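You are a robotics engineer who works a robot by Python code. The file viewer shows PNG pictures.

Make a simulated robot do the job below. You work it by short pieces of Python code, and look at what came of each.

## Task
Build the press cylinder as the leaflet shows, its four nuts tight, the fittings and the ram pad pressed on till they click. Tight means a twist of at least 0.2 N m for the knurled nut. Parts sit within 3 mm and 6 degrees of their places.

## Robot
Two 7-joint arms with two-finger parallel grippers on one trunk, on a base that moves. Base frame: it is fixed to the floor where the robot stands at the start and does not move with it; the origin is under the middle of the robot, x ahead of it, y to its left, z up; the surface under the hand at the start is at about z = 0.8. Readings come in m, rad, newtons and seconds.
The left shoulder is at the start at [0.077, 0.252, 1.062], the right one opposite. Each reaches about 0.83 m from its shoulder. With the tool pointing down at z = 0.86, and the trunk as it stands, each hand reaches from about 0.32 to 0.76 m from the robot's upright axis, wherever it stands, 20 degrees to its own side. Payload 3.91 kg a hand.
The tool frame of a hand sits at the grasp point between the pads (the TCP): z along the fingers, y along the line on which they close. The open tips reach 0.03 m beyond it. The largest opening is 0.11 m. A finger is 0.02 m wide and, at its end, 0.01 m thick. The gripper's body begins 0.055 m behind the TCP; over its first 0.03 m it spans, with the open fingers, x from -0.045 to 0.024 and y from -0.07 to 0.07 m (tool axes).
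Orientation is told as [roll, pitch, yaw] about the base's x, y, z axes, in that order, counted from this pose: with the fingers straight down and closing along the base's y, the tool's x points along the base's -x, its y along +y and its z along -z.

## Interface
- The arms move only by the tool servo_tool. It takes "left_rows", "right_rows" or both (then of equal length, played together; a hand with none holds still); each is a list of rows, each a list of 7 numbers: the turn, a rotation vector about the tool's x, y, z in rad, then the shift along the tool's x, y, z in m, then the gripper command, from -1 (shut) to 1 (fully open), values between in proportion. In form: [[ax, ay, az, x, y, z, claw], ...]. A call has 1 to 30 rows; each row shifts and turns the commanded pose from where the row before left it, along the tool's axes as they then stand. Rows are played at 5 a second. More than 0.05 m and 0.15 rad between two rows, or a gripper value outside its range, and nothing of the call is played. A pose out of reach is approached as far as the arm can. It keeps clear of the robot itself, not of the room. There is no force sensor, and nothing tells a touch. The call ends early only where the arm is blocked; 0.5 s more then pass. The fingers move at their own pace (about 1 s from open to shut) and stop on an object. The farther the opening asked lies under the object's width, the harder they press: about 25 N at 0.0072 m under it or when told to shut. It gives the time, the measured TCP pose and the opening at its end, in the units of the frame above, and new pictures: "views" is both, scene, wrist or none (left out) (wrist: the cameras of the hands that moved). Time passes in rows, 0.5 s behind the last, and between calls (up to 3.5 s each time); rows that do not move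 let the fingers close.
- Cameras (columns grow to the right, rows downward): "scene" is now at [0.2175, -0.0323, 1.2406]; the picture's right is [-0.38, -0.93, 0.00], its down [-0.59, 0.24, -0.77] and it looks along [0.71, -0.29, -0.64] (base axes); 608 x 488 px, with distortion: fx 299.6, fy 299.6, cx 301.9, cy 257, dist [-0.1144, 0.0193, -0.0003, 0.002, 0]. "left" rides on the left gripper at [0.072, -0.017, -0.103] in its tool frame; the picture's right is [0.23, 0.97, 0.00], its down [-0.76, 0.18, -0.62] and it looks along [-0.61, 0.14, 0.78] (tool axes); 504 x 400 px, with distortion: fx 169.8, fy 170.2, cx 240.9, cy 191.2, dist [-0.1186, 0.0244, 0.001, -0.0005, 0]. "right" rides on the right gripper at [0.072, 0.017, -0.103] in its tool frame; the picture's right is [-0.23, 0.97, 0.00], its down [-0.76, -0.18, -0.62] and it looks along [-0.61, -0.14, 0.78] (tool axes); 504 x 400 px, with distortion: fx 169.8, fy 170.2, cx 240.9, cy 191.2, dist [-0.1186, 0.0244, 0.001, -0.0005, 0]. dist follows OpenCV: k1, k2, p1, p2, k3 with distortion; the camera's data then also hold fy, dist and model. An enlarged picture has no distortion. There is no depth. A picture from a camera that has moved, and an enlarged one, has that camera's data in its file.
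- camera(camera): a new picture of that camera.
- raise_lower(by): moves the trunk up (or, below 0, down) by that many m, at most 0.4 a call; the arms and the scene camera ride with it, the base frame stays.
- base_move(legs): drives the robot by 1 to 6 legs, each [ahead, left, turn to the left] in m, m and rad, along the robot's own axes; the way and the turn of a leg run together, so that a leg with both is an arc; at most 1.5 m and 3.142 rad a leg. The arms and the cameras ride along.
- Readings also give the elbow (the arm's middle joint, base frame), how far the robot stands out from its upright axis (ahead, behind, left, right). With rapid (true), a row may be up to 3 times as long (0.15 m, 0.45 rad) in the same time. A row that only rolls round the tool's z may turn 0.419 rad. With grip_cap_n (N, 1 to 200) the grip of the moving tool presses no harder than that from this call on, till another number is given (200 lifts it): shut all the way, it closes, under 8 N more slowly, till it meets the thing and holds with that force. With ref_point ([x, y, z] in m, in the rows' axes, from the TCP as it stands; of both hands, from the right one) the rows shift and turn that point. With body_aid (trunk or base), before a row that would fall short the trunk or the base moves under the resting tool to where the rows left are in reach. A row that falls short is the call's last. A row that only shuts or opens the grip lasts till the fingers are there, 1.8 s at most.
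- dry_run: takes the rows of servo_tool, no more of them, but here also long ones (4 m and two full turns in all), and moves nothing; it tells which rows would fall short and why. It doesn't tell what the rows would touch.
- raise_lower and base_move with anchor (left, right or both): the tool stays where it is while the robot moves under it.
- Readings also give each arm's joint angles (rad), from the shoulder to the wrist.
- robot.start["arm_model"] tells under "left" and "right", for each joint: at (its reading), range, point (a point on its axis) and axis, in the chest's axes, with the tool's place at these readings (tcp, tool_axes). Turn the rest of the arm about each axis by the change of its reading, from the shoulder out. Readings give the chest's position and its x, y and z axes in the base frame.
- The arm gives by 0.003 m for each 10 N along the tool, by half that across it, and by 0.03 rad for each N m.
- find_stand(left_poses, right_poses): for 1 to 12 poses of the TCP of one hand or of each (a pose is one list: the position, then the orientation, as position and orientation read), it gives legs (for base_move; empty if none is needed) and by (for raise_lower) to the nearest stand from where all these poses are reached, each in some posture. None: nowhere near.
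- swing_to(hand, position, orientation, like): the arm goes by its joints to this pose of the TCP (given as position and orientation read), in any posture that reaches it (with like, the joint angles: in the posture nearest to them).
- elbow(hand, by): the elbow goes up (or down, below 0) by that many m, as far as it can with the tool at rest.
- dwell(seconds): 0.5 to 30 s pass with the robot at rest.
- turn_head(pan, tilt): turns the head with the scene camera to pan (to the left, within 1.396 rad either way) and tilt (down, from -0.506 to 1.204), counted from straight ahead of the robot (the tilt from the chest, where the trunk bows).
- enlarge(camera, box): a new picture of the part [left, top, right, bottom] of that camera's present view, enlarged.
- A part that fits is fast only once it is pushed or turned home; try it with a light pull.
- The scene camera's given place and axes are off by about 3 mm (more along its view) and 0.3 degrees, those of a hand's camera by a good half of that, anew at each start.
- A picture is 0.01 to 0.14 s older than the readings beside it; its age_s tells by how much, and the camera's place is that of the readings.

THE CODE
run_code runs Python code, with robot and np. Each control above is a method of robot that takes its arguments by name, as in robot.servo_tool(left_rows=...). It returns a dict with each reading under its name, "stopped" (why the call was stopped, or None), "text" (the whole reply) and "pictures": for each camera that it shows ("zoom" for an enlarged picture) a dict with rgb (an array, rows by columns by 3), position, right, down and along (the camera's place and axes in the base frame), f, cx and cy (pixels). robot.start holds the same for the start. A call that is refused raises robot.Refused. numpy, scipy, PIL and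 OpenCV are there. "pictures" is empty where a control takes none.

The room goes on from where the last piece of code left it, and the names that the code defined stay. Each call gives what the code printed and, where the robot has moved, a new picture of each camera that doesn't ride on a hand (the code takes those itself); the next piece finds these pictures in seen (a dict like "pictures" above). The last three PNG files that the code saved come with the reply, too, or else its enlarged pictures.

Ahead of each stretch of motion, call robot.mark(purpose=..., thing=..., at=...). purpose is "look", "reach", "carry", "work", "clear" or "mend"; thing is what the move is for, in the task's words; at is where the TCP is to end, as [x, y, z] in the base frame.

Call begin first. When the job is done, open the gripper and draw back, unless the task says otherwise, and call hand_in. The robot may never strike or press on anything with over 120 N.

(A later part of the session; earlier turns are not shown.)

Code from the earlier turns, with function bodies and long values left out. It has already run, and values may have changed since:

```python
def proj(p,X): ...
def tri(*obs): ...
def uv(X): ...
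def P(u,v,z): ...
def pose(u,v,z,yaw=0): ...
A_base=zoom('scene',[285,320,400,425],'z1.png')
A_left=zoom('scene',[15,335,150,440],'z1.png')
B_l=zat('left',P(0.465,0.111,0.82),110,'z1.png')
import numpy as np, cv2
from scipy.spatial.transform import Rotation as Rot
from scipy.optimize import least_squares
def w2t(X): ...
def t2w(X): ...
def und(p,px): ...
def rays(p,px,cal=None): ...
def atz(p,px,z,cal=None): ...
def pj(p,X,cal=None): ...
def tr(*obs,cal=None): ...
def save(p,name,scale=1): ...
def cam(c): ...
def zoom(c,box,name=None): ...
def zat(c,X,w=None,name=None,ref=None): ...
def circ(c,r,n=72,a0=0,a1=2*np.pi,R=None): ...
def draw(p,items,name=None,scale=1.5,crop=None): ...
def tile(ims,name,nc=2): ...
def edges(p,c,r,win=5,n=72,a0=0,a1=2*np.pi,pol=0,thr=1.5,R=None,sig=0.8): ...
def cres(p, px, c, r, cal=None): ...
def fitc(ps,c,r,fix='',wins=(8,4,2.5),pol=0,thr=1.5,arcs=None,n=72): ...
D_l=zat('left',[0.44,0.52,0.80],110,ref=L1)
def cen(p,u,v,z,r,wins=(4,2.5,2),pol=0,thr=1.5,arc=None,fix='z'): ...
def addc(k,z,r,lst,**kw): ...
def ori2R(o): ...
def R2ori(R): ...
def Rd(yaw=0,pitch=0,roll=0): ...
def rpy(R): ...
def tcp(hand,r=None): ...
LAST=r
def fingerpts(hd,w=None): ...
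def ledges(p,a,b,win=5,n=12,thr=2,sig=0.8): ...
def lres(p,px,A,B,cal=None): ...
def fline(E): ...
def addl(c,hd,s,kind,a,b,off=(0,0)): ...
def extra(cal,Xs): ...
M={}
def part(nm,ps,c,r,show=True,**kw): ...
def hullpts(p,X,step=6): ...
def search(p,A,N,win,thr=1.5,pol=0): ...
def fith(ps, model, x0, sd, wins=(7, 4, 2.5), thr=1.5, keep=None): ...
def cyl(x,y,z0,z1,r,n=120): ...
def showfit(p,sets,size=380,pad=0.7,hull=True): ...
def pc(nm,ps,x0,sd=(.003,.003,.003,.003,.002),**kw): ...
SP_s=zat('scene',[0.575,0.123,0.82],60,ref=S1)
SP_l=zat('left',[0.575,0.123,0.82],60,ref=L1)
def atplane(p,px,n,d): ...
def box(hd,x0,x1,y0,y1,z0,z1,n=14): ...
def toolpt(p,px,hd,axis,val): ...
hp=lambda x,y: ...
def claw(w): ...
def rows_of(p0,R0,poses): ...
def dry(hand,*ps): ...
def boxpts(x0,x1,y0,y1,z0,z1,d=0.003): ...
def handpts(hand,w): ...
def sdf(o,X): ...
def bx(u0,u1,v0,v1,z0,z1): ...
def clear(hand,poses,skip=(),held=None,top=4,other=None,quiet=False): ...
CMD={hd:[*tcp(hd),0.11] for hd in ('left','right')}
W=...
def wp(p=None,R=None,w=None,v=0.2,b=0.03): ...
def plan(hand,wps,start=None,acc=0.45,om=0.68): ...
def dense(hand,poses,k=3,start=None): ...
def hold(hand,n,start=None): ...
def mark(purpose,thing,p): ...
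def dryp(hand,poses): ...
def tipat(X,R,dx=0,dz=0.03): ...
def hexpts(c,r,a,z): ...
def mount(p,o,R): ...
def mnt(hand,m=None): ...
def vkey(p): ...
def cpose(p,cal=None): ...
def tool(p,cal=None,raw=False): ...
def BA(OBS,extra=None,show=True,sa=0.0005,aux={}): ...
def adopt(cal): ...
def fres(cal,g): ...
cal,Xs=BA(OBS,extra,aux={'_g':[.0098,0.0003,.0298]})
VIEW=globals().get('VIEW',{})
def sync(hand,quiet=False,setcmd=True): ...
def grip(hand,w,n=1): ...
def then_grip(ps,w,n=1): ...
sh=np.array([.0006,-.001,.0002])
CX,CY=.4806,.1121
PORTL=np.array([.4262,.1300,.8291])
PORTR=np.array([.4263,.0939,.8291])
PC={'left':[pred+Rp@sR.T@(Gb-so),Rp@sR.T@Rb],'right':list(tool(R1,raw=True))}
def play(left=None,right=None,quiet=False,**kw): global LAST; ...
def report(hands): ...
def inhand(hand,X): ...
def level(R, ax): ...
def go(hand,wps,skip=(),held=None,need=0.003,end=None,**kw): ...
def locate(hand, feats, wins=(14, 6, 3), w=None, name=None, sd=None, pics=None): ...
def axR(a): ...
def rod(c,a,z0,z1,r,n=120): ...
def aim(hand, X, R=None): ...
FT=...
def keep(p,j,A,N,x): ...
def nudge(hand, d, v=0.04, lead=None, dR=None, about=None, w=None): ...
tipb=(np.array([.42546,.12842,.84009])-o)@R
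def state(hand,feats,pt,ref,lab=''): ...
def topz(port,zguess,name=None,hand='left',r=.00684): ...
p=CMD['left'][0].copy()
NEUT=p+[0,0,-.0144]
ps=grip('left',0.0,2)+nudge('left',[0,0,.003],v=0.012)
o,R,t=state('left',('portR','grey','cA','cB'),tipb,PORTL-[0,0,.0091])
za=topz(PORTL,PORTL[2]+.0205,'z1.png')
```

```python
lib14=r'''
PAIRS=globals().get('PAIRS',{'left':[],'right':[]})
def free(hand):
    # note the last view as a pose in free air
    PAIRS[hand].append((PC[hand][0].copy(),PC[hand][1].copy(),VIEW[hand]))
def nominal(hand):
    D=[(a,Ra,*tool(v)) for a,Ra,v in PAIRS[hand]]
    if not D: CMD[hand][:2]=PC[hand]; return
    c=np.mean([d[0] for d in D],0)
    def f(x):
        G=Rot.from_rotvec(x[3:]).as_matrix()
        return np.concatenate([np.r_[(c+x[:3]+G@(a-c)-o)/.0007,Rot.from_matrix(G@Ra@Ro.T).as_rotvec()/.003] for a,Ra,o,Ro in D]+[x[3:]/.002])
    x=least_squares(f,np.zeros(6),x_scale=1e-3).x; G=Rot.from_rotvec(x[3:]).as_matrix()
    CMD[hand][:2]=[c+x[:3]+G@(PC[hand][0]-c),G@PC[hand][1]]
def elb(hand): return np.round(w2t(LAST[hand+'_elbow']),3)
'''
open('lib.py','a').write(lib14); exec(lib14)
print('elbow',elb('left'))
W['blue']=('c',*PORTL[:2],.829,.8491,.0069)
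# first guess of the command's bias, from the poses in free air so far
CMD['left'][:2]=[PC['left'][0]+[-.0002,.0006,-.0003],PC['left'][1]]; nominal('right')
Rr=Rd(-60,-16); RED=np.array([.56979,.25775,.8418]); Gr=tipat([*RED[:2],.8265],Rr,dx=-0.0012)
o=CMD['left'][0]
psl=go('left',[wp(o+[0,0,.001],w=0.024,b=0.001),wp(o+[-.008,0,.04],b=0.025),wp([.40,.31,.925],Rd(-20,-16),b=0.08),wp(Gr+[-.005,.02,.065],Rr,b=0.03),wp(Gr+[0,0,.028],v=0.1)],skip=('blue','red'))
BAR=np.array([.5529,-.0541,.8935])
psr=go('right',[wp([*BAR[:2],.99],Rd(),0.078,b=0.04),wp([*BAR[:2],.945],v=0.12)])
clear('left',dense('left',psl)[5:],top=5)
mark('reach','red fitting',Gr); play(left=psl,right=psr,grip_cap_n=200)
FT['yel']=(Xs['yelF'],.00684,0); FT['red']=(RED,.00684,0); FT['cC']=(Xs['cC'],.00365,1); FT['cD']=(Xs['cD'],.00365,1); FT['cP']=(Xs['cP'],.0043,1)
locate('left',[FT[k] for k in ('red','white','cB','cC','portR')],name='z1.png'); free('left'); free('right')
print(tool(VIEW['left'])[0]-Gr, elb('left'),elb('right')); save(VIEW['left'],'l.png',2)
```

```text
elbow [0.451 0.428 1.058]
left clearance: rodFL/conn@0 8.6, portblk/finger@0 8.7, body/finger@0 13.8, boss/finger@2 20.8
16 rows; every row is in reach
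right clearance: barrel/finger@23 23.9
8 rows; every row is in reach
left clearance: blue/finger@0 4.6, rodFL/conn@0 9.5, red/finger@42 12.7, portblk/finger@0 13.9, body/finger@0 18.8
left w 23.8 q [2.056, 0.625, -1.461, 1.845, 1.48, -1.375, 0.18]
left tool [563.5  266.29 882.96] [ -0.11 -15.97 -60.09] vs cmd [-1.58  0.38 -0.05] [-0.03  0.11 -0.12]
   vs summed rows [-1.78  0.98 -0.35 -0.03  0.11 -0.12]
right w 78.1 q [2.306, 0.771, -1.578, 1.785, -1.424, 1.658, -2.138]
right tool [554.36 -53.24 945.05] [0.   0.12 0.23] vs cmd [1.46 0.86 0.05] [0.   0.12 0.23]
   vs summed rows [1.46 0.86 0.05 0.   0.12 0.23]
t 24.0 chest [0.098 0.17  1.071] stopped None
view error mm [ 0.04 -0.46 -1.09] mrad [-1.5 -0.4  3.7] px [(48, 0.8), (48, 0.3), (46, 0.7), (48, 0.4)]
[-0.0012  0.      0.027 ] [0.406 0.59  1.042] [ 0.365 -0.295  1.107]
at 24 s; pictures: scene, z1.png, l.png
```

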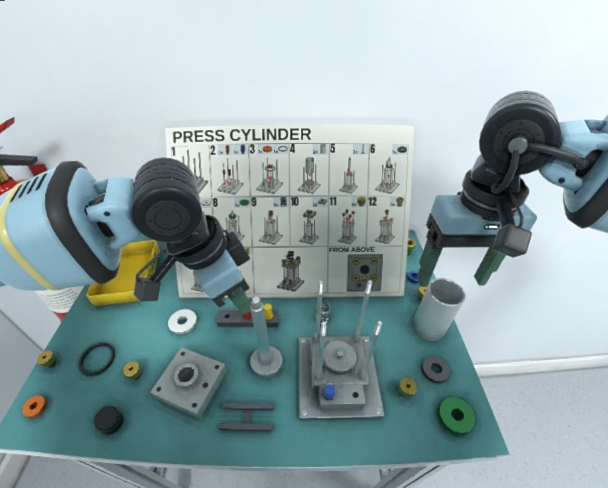

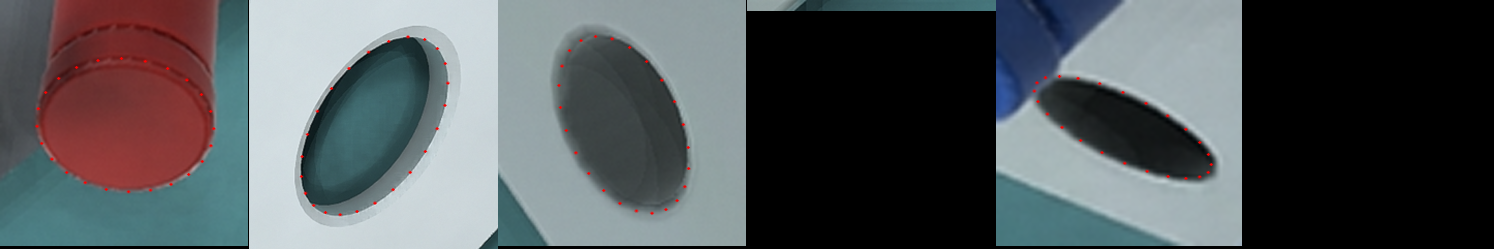

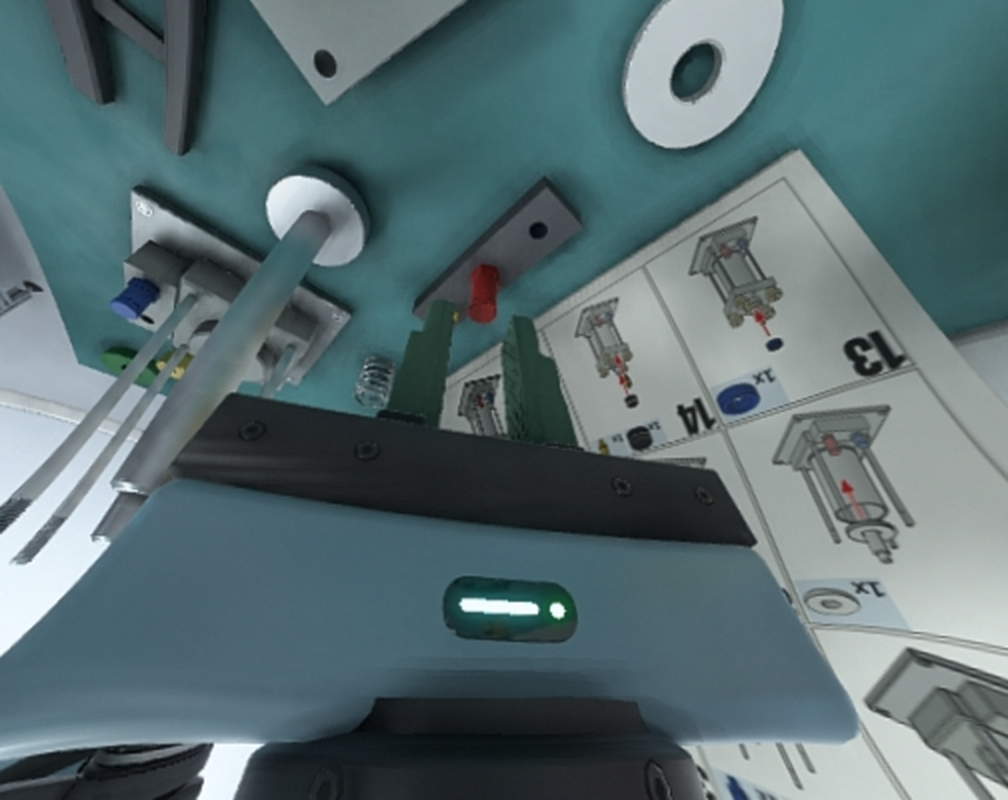

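```python
d=Gr-tool(VIEW['left'])[0]
ps=nudge('left',d,v=0.06,lead=0.5); clear('left',ps,skip=('red',))
mark('reach','red fitting',Gr); play(left=then_grip(ps,0.0))
assert 0.011<LAST['left_grip_width']<0.0145
locate('left',[FT[k] for k in ('white','cB','portR')]+[(np.array([.56969,.29376,.812]),.00425,1)],name='z1.png')
o,R=tool(VIEW['left']); tipr,ar=inhand('left',RED-[0,0,.0391]); print(tipr*1e3,ar)
tipr[1]=0.0
Rp_=level(Rd(0,-16),ar); T=PORTR+[0,0,.0065]-Rp_@tipr
heldp=tipr+cyl(0,0,0,.039,.008,16)@R; W.pop('red'); nominal('left'); o=CMD['left'][0]
ps=go('left',[wp(o+[0,0,.016],v=0.05,b=0.004),wp(o+[-.003,.025,.06],b=0.03),wp([.40,.31,.935],Rd(-15,-16),b=0.08),wp(T+[-.014,.012,.042],Rp_,b=0.025),wp(T,v=0.08)],held=(.0125,heldp),skip=(('rack','held'),('table','held')))
mark('carry','red fitting',T); play(left=ps)
o,R,t=state('left',('portR','grey','cA','cB'),tipr,PORTR); free('left')
zp=zat('left',t+[0,0,.018],64,ref=VIEW['left']); draw(zp,[circ(t,.0037,36),circ(t+R@ar*.0391,.00684,36),circ(PORTR,.00425,36)],'z2.png',2);
```

```text
left clearance: rack/finger@2 12.2, yellow/finger@1 15.3, table/finger@2 24.5, piston/house@0 25.0
left w 12.7 q [2.009, 0.623, -1.48, 1.834, 1.433, -1.339, 0.171]
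left tool [565.74 267.   856.07] [ -0.24 -16.05 -59.78] vs cmd [-0.56  1.13  0.07] [-0.16  0.17  0.16]
   vs summed rows [-0.76  1.73 -0.23 -0.16  0.17  0.16]
t 25.5 chest [0.098 0.17  1.071] stopped None
view error mm [ 0.35 -1.04 -0.3 ] mrad [ 0.6  0.6 -0.8] px [(48, 0.2), (46, 1.2), (48, 0.2), (48, 1.3)]
[ 5.9678 -0.5952 53.4232] [-0.2758 -0.0042 -0.9612]
left clearance: portblk/held@53 6.4, body/held@53 8.6, rodFR/finger@53 12.2, rack/finger@0 13.5
18 rows; every row is in reach
left w 12.7 q [2.19, 0.017, -1.576, 1.951, 1.358, -1.642, 1.936]
left tool [417.77  95.76 890.4 ] [ -0.28 -16.02  -0.13] vs cmd [0.47 1.63 1.8 ] [-0.03 -0.01 -0.21]
   vs summed rows [-0.86  2.2   0.68 -0.07  0.01 -0.18]
t 29.4 chest [0.098 0.169 1.072] stopped None
view error mm [ 0.29 -0.49 -0.59] mrad [-0.6  0.7  0.9] px [(42, 0.5), (48, 0.2), (48, 0.1), (48, 0.3)]
 point-ref mm [0.65 1.1  7.63]
at 29 s; pictures: scene, z1.png, z2.png
```

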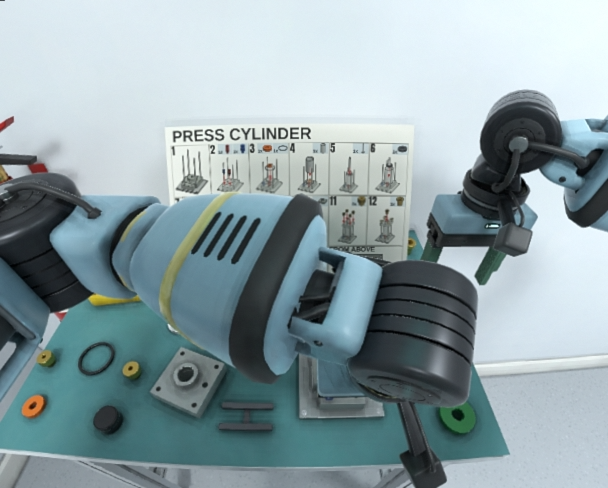

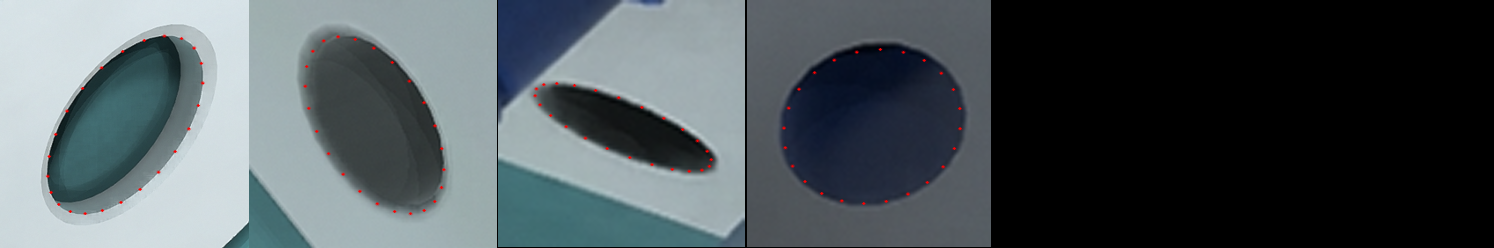

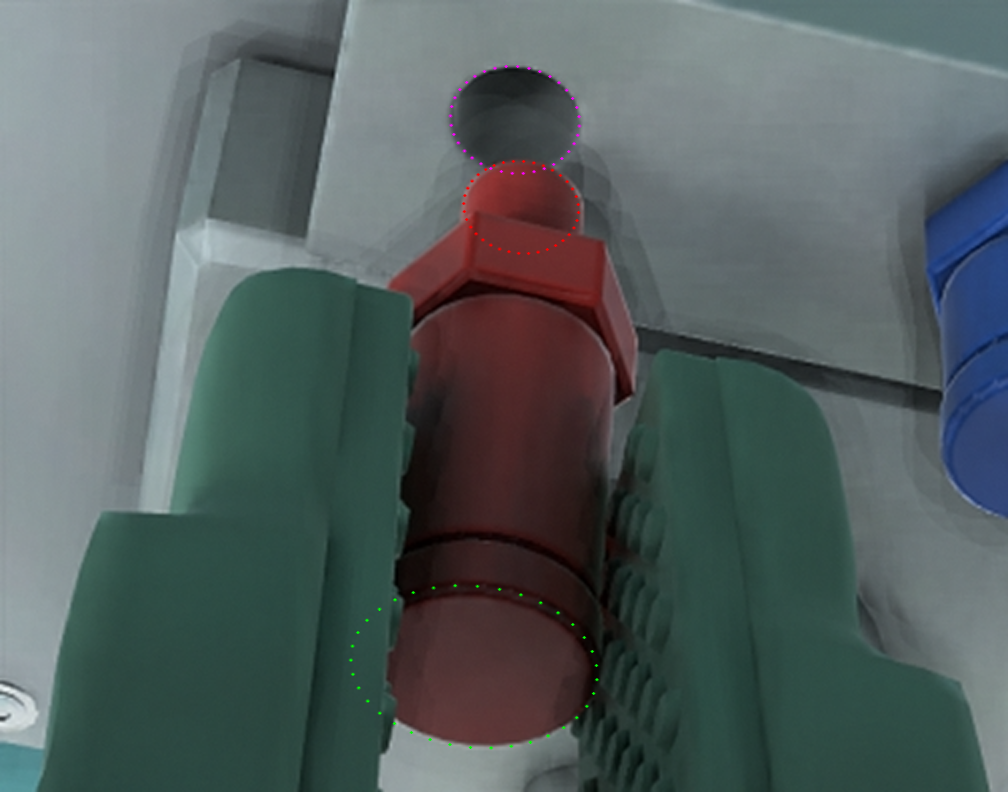

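```python
FB=('grey','cA','cB','blueTop'); FT['blueTop']=(PORTL+[0,0,.020],.00684,0)
mark('carry','red fitting',CMD['left'][0]+[0,0,-.017])
play(left=nudge('left',[-.0005,-.001,-.006],lead=0.6,v=0.03))
o,R,t=state('left',FB,tipr,PORTR); e=t-PORTR
zp=zat('left',t+[0,0,.012],60,ref=VIEW['left']); ims=[draw(zp,[circ(t,.0037,36),circ(PORTR,.00425,36)],scale=1)]
if np.hypot(*e[:2])<0.0011:
    p=CMD['left'][0].copy(); NEUT=p-e-[0,0,.0091]
    ps=plan('left',[wp(p-e*[1,1,.6],v=0.01,b=0.0005),wp(NEUT,v=0.025,b=0.001),wp(NEUT+[.0005,0,-.003],v=0.015)])
    mark('work','red fitting',ps[-1][0]); play(left=ps)
    o,R,t=state('left',FB,tipr,PORTR-[0,0,.0091]); ims.append(topz(PORTR,t[2]+.0391))
    if t[2]-(PORTR[2]-.0091)<0.002:
        play(left=nudge('left',[.0018,0,-.009],v=0.02))
        o,R,t=state('left',FB,tipr,PORTR-[0,0,.0091]); ims.append(topz(PORTR,t[2]+.0391))
tile(ims,'z1.png',3)
```

```text
left w 12.7 q [2.182, 0.01, -1.587, 1.95, 1.346, -1.637, 1.941]
left tool [417.34  93.5  884.37] [ -0.31 -16.01  -0.01] vs cmd [0.53 0.38 1.78] [-0.06 -0.   -0.1 ]
   vs summed rows [-0.8   0.94  0.65 -0.09  0.02 -0.07]
t 30.1 chest [0.098 0.17  1.072] stopped None
view error mm [-0.08  0.12 -0.09] mrad [ 0.2  1.1 -1.2] px [(48, 0.1), (48, 0.2), (48, 0.3), (48, 0.8)]
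 point-ref mm [-0.17 -0.68  2.07]
left w 12.7 q [2.162, 0.01, -1.606, 1.953, 1.318, -1.627, 1.946]
left tool [417.23  94.35 873.03] [ -0.5  -16.25   0.02] vs cmd [-0.24  0.54  4.61] [-0.23 -0.24 -0.12]
   vs summed rows [-1.58  1.1   3.48 -0.27 -0.21 -0.09]
t 31.1 chest [0.098 0.17  1.072] stopped None
view error mm [ 0.09 -0.3   0.73] mrad [ 1.6  1.6 -0.2] px [(48, 0.1), (48, 0.3), (48, 0.2), (48, 0.8)]
 point-ref mm [ 0.03 -0.13  0.66]
top if over the port [ 0.    0.37 30.51] 0.38
left w 12.8 q [2.159, 0.01, -1.609, 1.95, 1.307, -1.627, 1.946]
left tool [418.03  93.84 872.8 ] [ -0.5  -16.69  -0.11] vs cmd [-1.24  0.03 13.38] [-0.24 -0.69 -0.25]
   vs summed rows [-2.59  0.59 12.25 -0.27 -0.66 -0.22]
t 32.0 chest [0.097 0.172 1.071] stopped None
view error mm [-0.18 -0.19  0.02] mrad [-0.2  2.1  2.7] px [(48, 0.1), (48, 0.2), (48, 0.1), (48, 0.9)]
 point-ref mm [ 0.86 -0.47 -0.29]
top if over the port [ 0.   -0.01 30.05] 0.35
at 32 s; pictures: scene, z1.png
```

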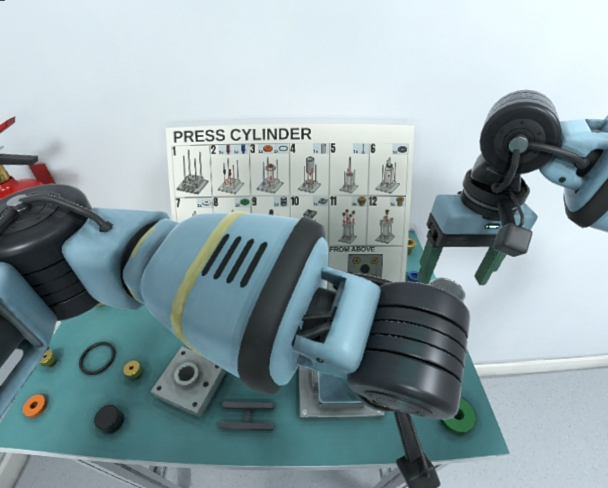

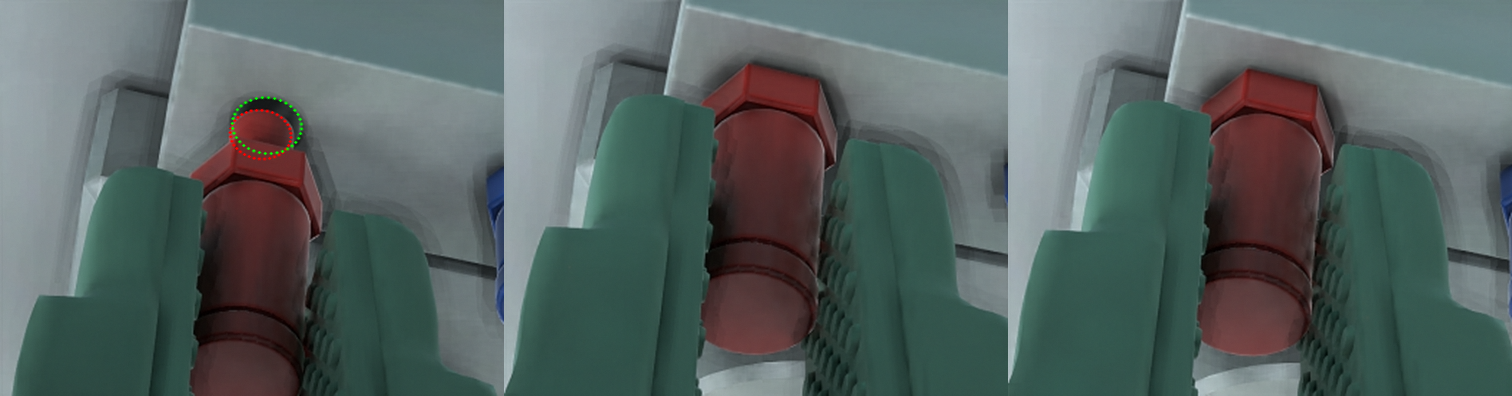

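```python
ps=plan('left',[wp(NEUT+[0,-.0003,-.0008],v=0.03)])
mark('work','red fitting',NEUT+[0,0,.004]); play(left=ps,quiet=True)
play(left=grip('left',0.0,2)+nudge('left',[0,0,.0055],v=0.014),grip_cap_n=1)
o,R,t=state('left',FB,tipr,PORTR-[0,0,.0091]); za=topz(PORTR,PORTR[2]+.0305,'z1.png')
```

```text
left w 13.5 q [2.161, 0.012, -1.595, 1.95, 1.325, -1.634, 1.939]
left tool [416.34  94.75 875.73] [ -0.35 -16.05  -0.11] vs cmd [-0.63  1.24 -0.39] [-0.09 -0.04 -0.2 ]
   vs summed rows [-1.97  1.81 -1.52 -0.12 -0.01 -0.17]
t 34.2 chest [0.098 0.171 1.072] stopped None
view error mm [ 1.82 -0.7   0.64] mrad [1.  4.7 0.1] px [(48, 0.1), (48, 0.3), (48, 0.2), (48, 0.6)]
 point-ref mm [ 0.26 -0.04  2.9 ]
top if over the port [ 0.    0.25 30.33] 0.22
at 34 s; pictures: scene, z1.png
```

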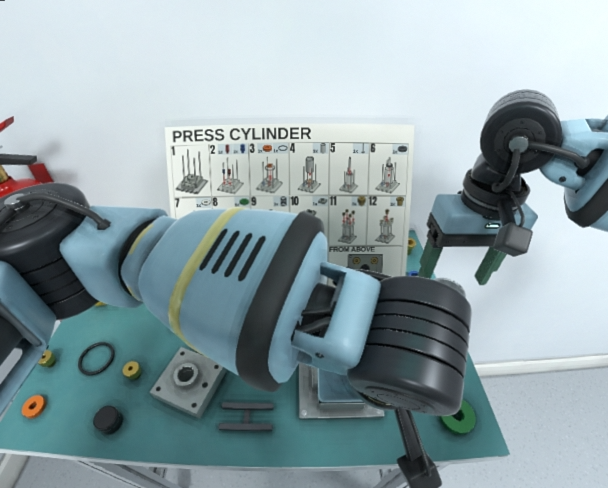

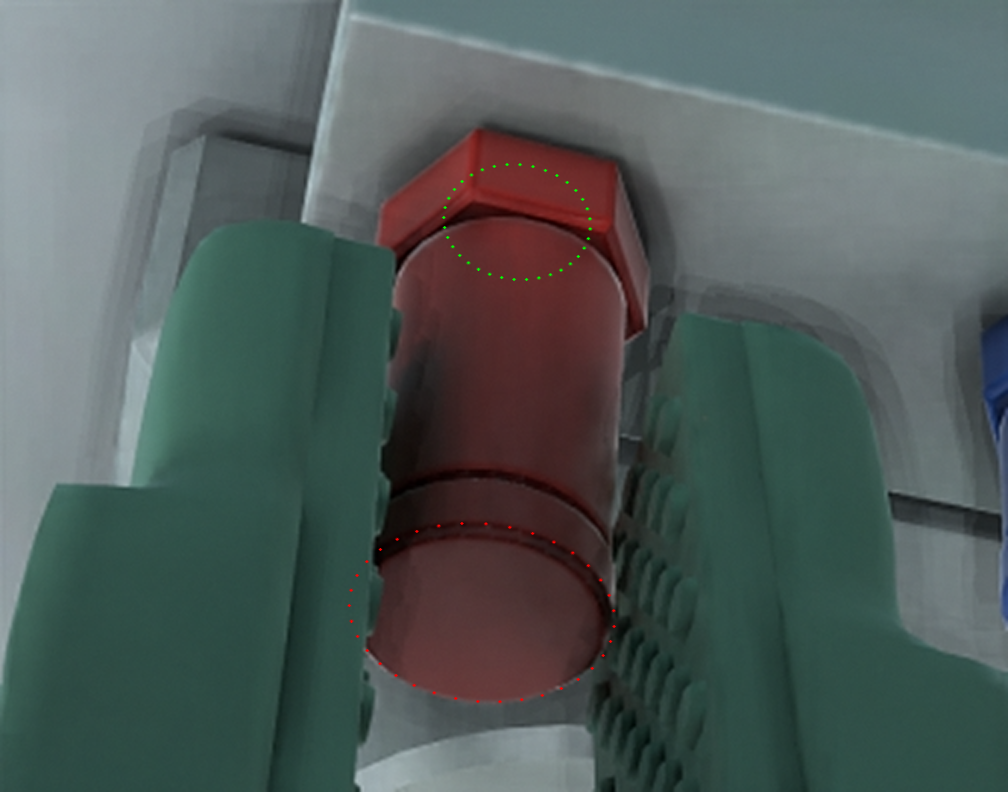

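```python
def isect(l1,l2):
    a=np.cross(np.r_[l1[0],1],np.r_[l1[1],1]); b=np.cross(np.r_[l2[0],1],np.r_[l2[1],1]); c=np.cross(a,b); return c[:2]/c[2]
out=[]
def rect(p,c,z,half=.02,s=20000):
    n=int(2*half*s); g=(np.arange(n)-n/2)/s
    X=np.stack([c[0]-g[:,None]+0*g[None,:],c[1]-g[None,:]+0*g[:,None],np.full((n,n),z)],-1).reshape(-1,3)
    q=pj(p,X).reshape(n,n,2).astype(np.float32); return cv2.remap(p['rgb'],q[...,0],q[...,1],cv2.INTER_CUBIC)
rs=[rect(p,PORTR+[-.004,-.002,0],PORTR[2],.015) for p in (ims[1],ims[2],za)]
tile(rs,'z1.png',3)
g=[cv2.cvtColor(r,cv2.COLOR_RGB2GRAY).astype(np.float32) for r in rs]
def shift(a,b,box):
    x0,y0,x1,y1=box; T=a[y0:y1,x0:x1]; S=b[y0-25:y1+25,x0-25:x1+25]; m=cv2.matchTemplate(S,T,cv2.TM_CCOEFF_NORMED); k=np.unravel_index(m.argmax(),m.shape); return (k[1]-25)/20,(k[0]-25)/20,round(float(m.max()),2)
for i in (0,2): print(i,'block corner',shift(g[1],g[i],(430,420,540,520)),'hexagon',shift(g[1],g[i],(150,300,380,390)))
```

```text
0 block corner (np.float64(-0.05), np.float64(-1.2), 0.98) hexagon (np.float64(-0.05), np.float64(-0.1), 0.98)
2 block corner (np.float64(0.0), np.float64(-1.05), 0.98) hexagon (np.float64(-0.1), np.float64(-0.05), 0.98)
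at 34 s; pictures: z1.png
```

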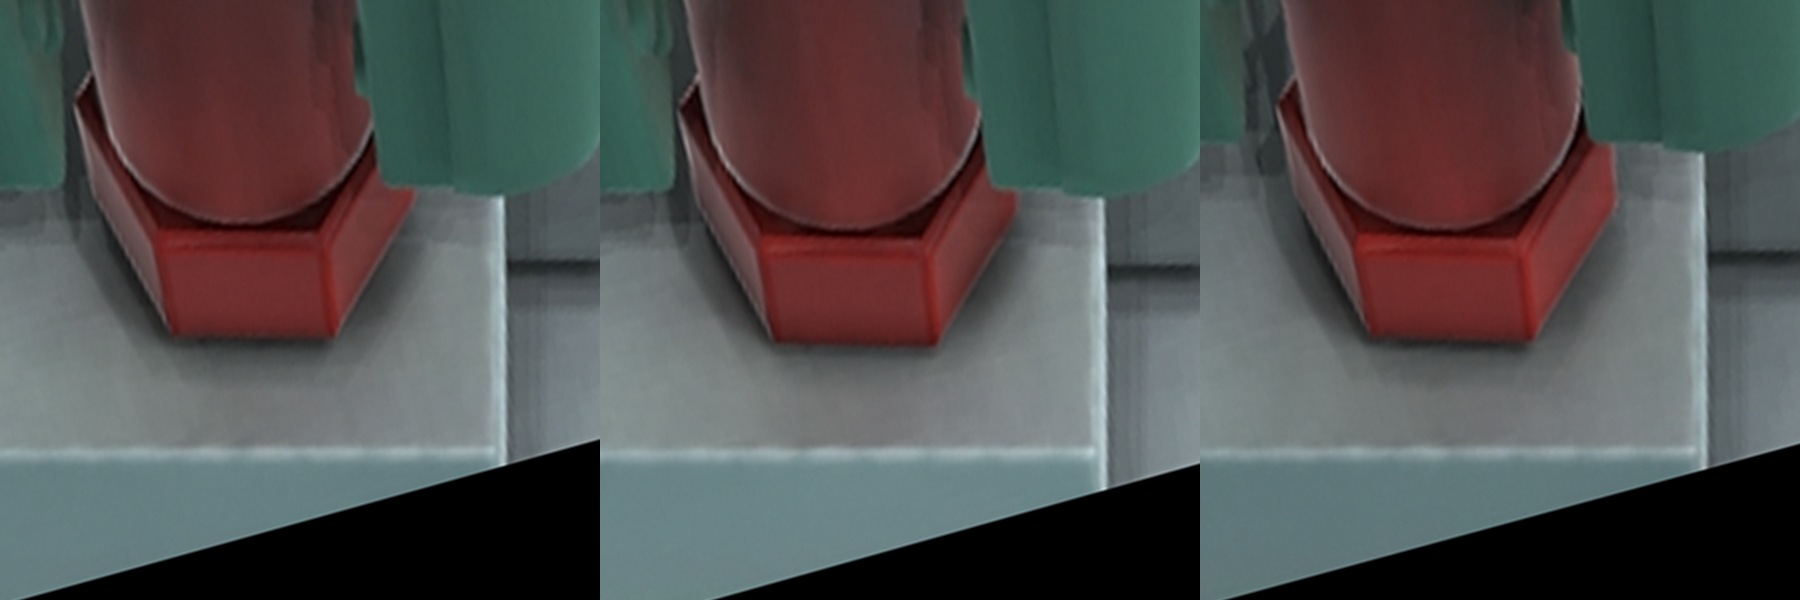

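```python
W['red']=('c',*PORTR[:2],.829,.8591,.0069)
Rv=cam('right'); o,R=tool(VIEW['left'])
zr=zat('right',o+R@[-.02,0,-.07],170,ref=Rv)
def bxe(x0,x1,y0,y1,z0,z1,n=10):
    pts=[]
    for t in np.linspace(0,1,n):
        for a in (0,1):
            for b in (0,1):
                pts+= [[x0+(x1-x0)*t,(y0,y1)[a],(z0,z1)[b]],[(x0,x1)[a],y0+(y1-y0)*t,(z0,z1)[b]],[(x0,x1)[a],(y0,y1)[b],z0+(z1-z0)*t]]
    return np.array(pts)
draw(zr,[o+bxe(-.045,-.024,-.015,.015,-.078,-.096)@R.T,o+bxe(-.024,.024,-.056,.056,-.055,-.103)@R.T,o+circ([0,0,-.103],.042)@R.T],'z1.png',2); save(Rv,'r.png',2)
```

```text
at 34 s; pictures: z1.png, r.png
```

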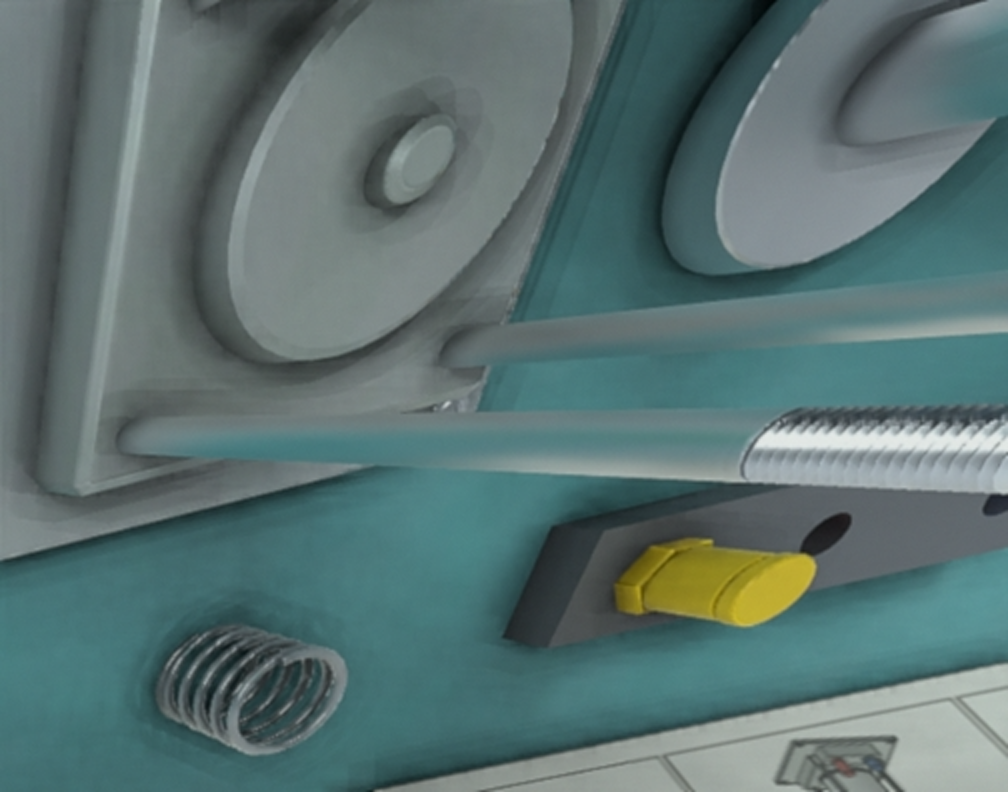

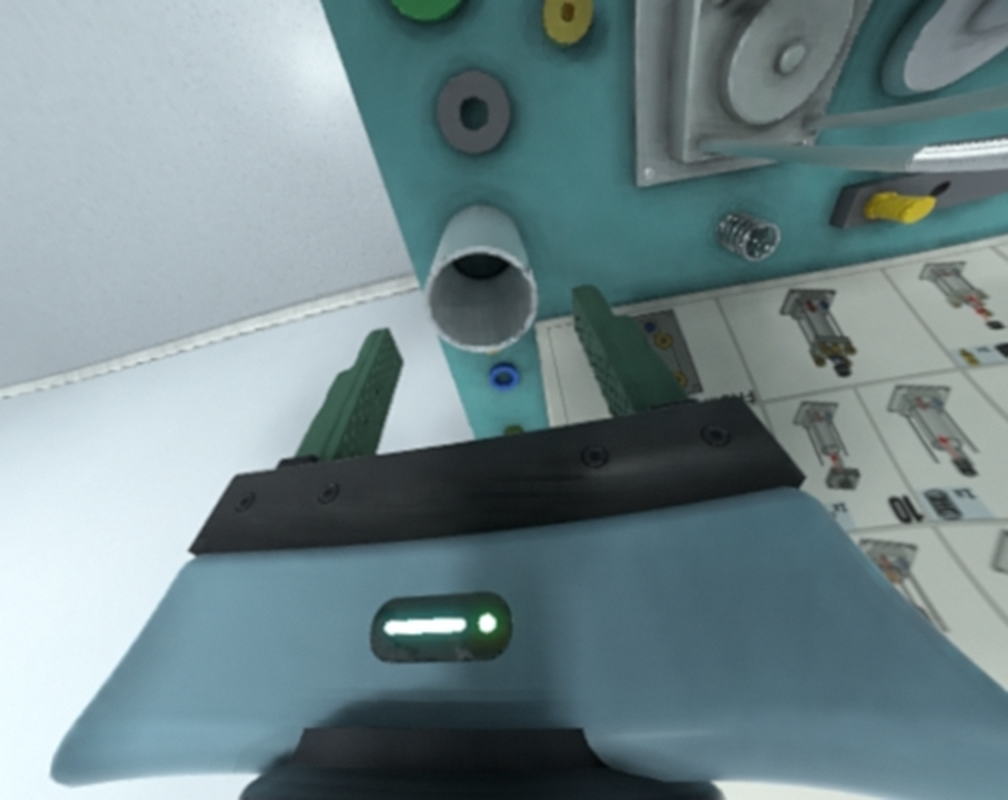

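```python
Sv=cam('scene'); o,R=tool(Rv)
zs=zat('scene',o+R@[-.01,0.01,-.085],110,ref=Sv)
draw(zs,[o+bxe(-.045,-.024,-.015,.015,-.078,-.096)@R.T,o+bxe(-.045,-.024,.015,.027,-.078,-.096,3)@R.T],'z1.png',1.5)
VIEW['right']=Rv; FT['boss']=(np.array([CX,CY,.8397]),.0246,0); FT['wiper']=(M['wiper_in'][:3]+sh,.0083,0); FT['barrel']=(M['barrel_in'][:3]+sh,.02494,0)
locate('right',[FT[k] for k in ('grey','wiper','yel','boss','barrel')],w=130,name='z2.png')
ims=[]; zq=zat('right',[CX,CY,.84],130,ref=Rv); zs_=zat('right',[.575,.125,.82],84,ref=Rv)
pc('pegC',[zq,A_base,B_l],[CX,CY,.841,.846,.0049],sd=(.0005,.0005,.001,.001,.001),wins=(4,3,2),thr=1)
part('bossTop',[zq,A_base,B_l],[CX,CY,.841],.0232,wins=(3,2),thr=1,show=False,fix='xy')
pc('bossC',[zq,A_base,B_l],[CX,CY,.832,.8397,.0246],sd=(.0005,.0005,.002,.001,.001),wins=(4,3,2),thr=1)
pc('springC',[zs_,SP_s,SP_l],[.575,.124,.8,.842,.0145],wins=(12,8,4,3))
tile(ims,'z3.png',3)
```

```text
view error mm [-0.89 -0.09  0.09] mrad [-1.1  0.6 -0.6] px [(48, 0.3), (48, 0.1), (48, 0.3), (36, 0.6), (48, 0.1)]
pegC [480.36 112.13 841.06 845.77   4.91] 0.16
bossTop [480.6  112.1  841.35  23.31] 0.4 [47, 64, 65]
bossC [480.41 112.15 831.83 839.68  24.58] 0.21
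springC [575.45 126.07 801.23 840.65  13.48] 0.67
at 34 s; pictures: z1.png, z2.png, z3.png
```

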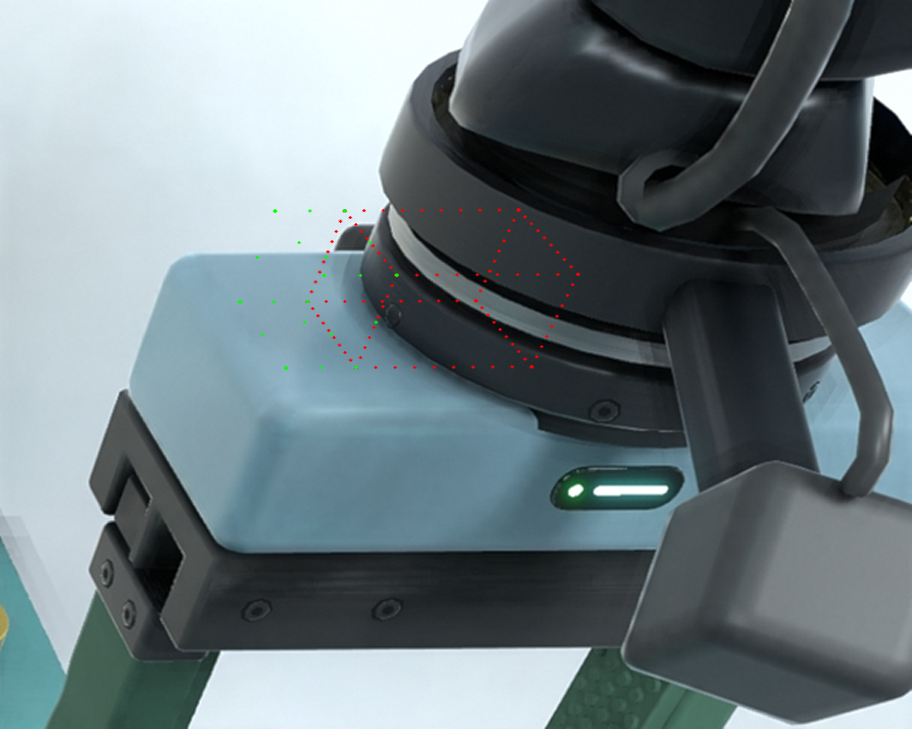

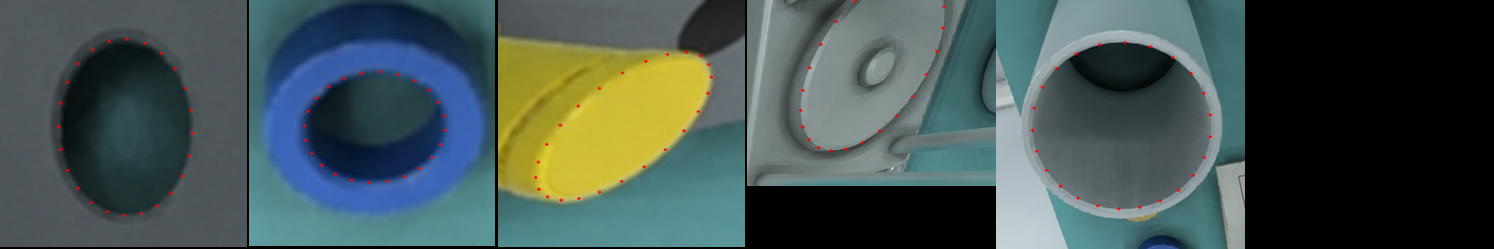

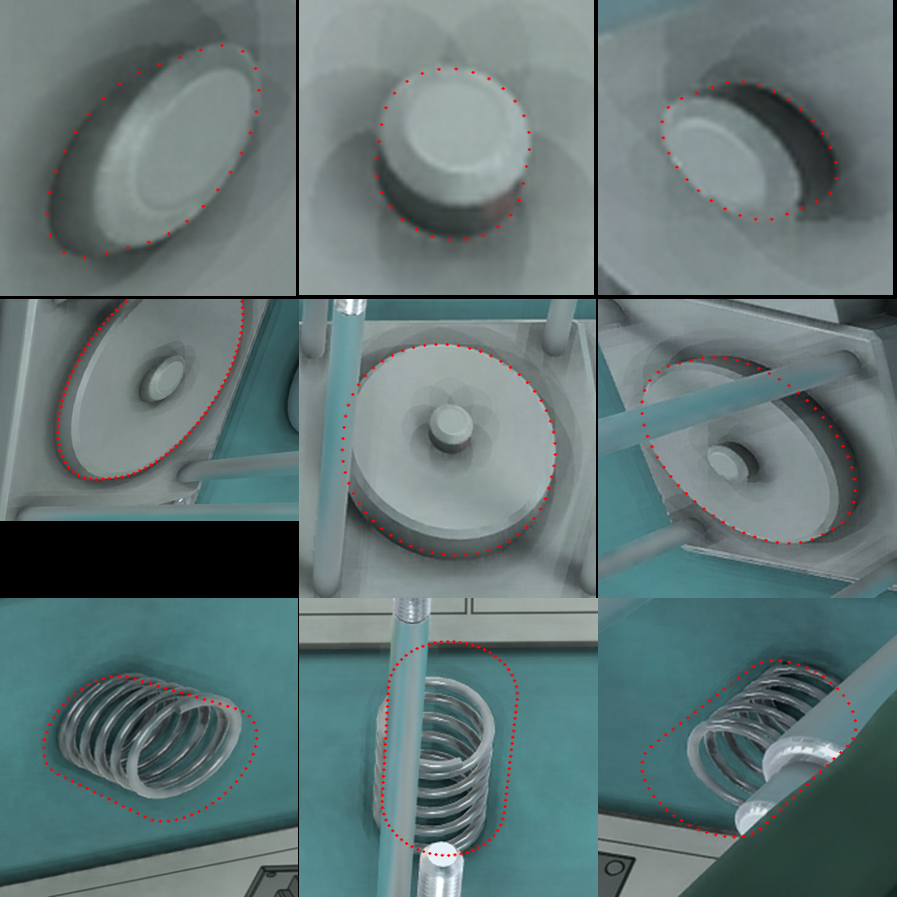

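```python
CX,CY=.48045,.11213
ims=[]; c=tr((zs_,*[(lambda q:q)(pj(zs_,np.array([.571,.128,.836])))][0]),(SP_s,262,207))[0]
pc('springC',[zs_,SP_s,SP_l],[.5725,.1275,.801,.836,.0125],wins=(8,5,3)); tile(ims,'z3.png',3)
nominal('left'); o=CMD['left'][0]; ORA=np.array([.4020,.5651,.800]); Go=ORA+[0,0,.0313]
ps=go('left',[wp(o+[0,0,.001],w=0.024,b=0.001),wp(o+[-.008,0,.045],b=0.025),wp([.395,.30,.93],Rd(0,-10),0.03,b=0.08),wp(Go+[0,-.015,.07],Rd(),0.046,b=0.04),wp(Go+[0,0,.022],v=0.12)],skip=('red',))
mark('reach','orange bumper',Go); play(left=ps,grip_cap_n=200); free('left')
zo=zat('left',ORA+[0,0,.004],84,ref=VIEW['left']); zring=zat('left',[.4877,.5018,.802],130,ref=VIEW['left']); zn1=zat('left',[.4749,.5806,.82],84,ref=VIEW['left'])
ims=[]; pc('orange2',[zo],[*ORA[:2],.8002,.8074,.016],sd=(.003,.003,0,.001,.0005),wins=(14,7,3)); pc('ring2',[zring],[.4877,.5018,.8002,.8038,.02956],sd=(.003,.003,0,.001,.0005),wins=(8,4,3))
tile(ims,'z1.png'); save(VIEW['left'],'l.png',2)
```

```text
springC [573.14 127.39 804.06 834.47  12.35] 0.56
left clearance: blue/finger@5 8.2, rodFR/conn@0 8.4, portblk/finger@0 16.1, orange/finger@56 17.1
19 rows; every row is in reach
left w 46.3 q [1.895, 1.545, -1.408, 2.29, 1.517, -1.524, 0.756]
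left tool [402.21 564.71 854.41] [ 0.15 -0.13 -0.1 ] vs cmd [ 0.21 -0.39  1.11] [ 0.15 -0.13 -0.1 ]
   vs summed rows [-0.79  0.79  0.07  0.07 -0.08 -0.11]
t 38.5 chest [0.097 0.17  1.077] stopped None
orange2 [401.81 564.64 800.2  807.37  15.86] 0.11
ring2 [488.37 502.63 800.2  802.82  30.92] 0.25
at 38 s; pictures: scene, z3.png, z1.png, l.png
```

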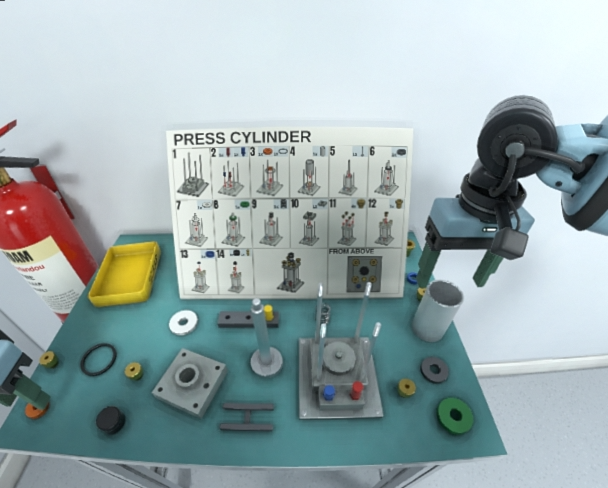

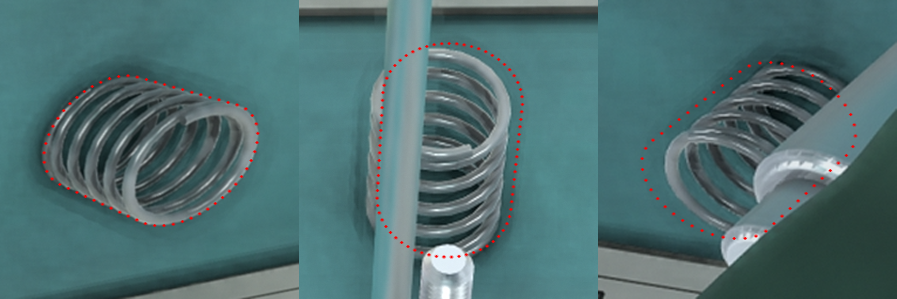

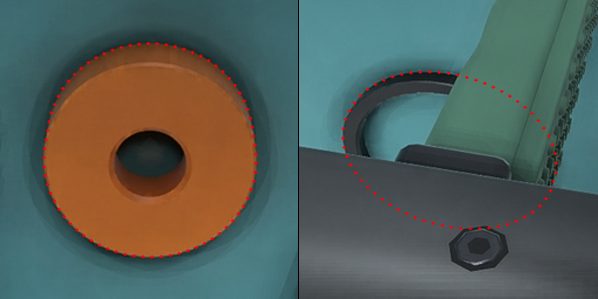

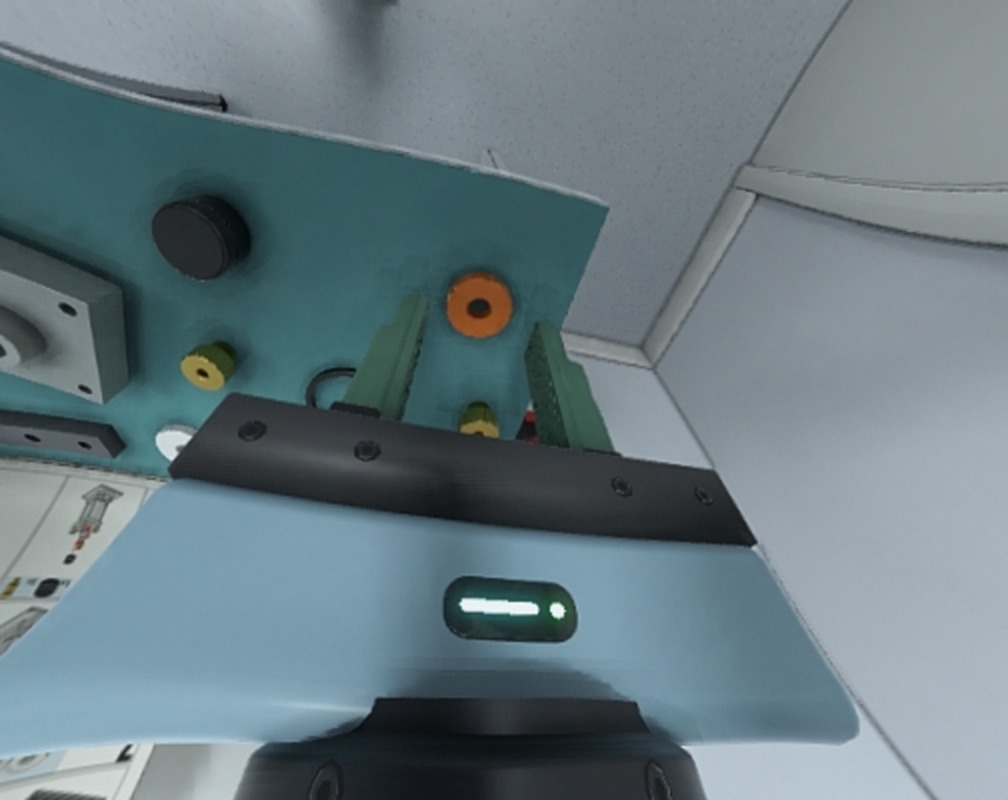

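```python
part('nut2hole',[A_left,D_l],Xs['nut2'],.0034,wins=(3,2),pol=1,show=False)
FT['nut2']=(M['nut2hole'][:3],M['nut2hole'][3],1)
part('orange_in',[A_left,D_l],[.402,.565,.807],.0054,wins=(5,3,2),show=False); FT['orange']=(M['orange_in'][:3],M['orange_in'][3],0)
locate('left',[FT[k] for k in ('orange','cD','cC','nut2')],name='z1.png')
ims=[]; pc('orange2',[zo],[*ORA[:2],.8002,.8074,.016],sd=(.003,.003,0,.001,.0005),wins=(14,7,3))
Go=np.array([*M['orange2'][:2],.8313]); d=Go-tool(VIEW['left'])[0]; print(d*1e3)
ps=nudge('left',d,v=0.06,lead=0.5)
mark('reach','orange bumper',Go); play(left=then_grip(ps,0.0))
locate('left',[FT[k] for k in ('cD','cC','nut2')])
zo=zat('left',ORA+[0,0,.004],84,ref=VIEW['left']); o,R=tool(VIEW['left']); print(o*1e3)
x,E,m=fitc([zo],[*Go[:2],M['orange_in'][2]],M['orange_in'][3],fix='z',wins=(14,7,3)); print(x*1e3,m,(x[:3]-o)@R*1e3)
draw(zo,[circ(x[:3],x[3],36),hullpts(zo,cyl(x[0],x[1],.8002,.8074,.016))[0]],'z2.png',2);
```

```text
nut2hole [463.41 422.63 821.57   3.37] 0.17 [72, 72]
orange_in [402.02 563.86 807.88   5.4 ] 0.15 [72, 72]
view error mm [-0.39 -2.32  1.28] mrad [ 7.9 -2.1  4. ] px [(48, 0.3), (48, 0.5), (48, 0.3), (48, 0.7)]
orange2 [402.37 563.98 800.2  807.6   15.99] 0.13
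[  0.3984   0.4851 -24.679 ]
left w 31.1 q [1.843, 1.536, -1.438, 2.278, 1.461, -1.463, 0.756]
left tool [403.02 565.84 831.12] [ 0.17 -0.05 -0.03] vs cmd [0.62 0.25 2.49] [ 0.17 -0.05 -0.03]
   vs summed rows [-0.4   1.4   1.45  0.09 -0.   -0.04]
t 40.0 chest [0.097 0.17  1.077] stopped None
view error mm [-0.03 -2.85  0.13] mrad [ 6.4 -3.9  2.6] px [(25, 0.4), (48, 0.4), (48, 0.8)]
[403.354  563.837  831.6371]
[402.2267 563.9944 807.8761   5.4411] 0.131496764701732 [ 1.2426 -0.0615 23.7557]
at 40 s; pictures: scene, z1.png, z2.png
```

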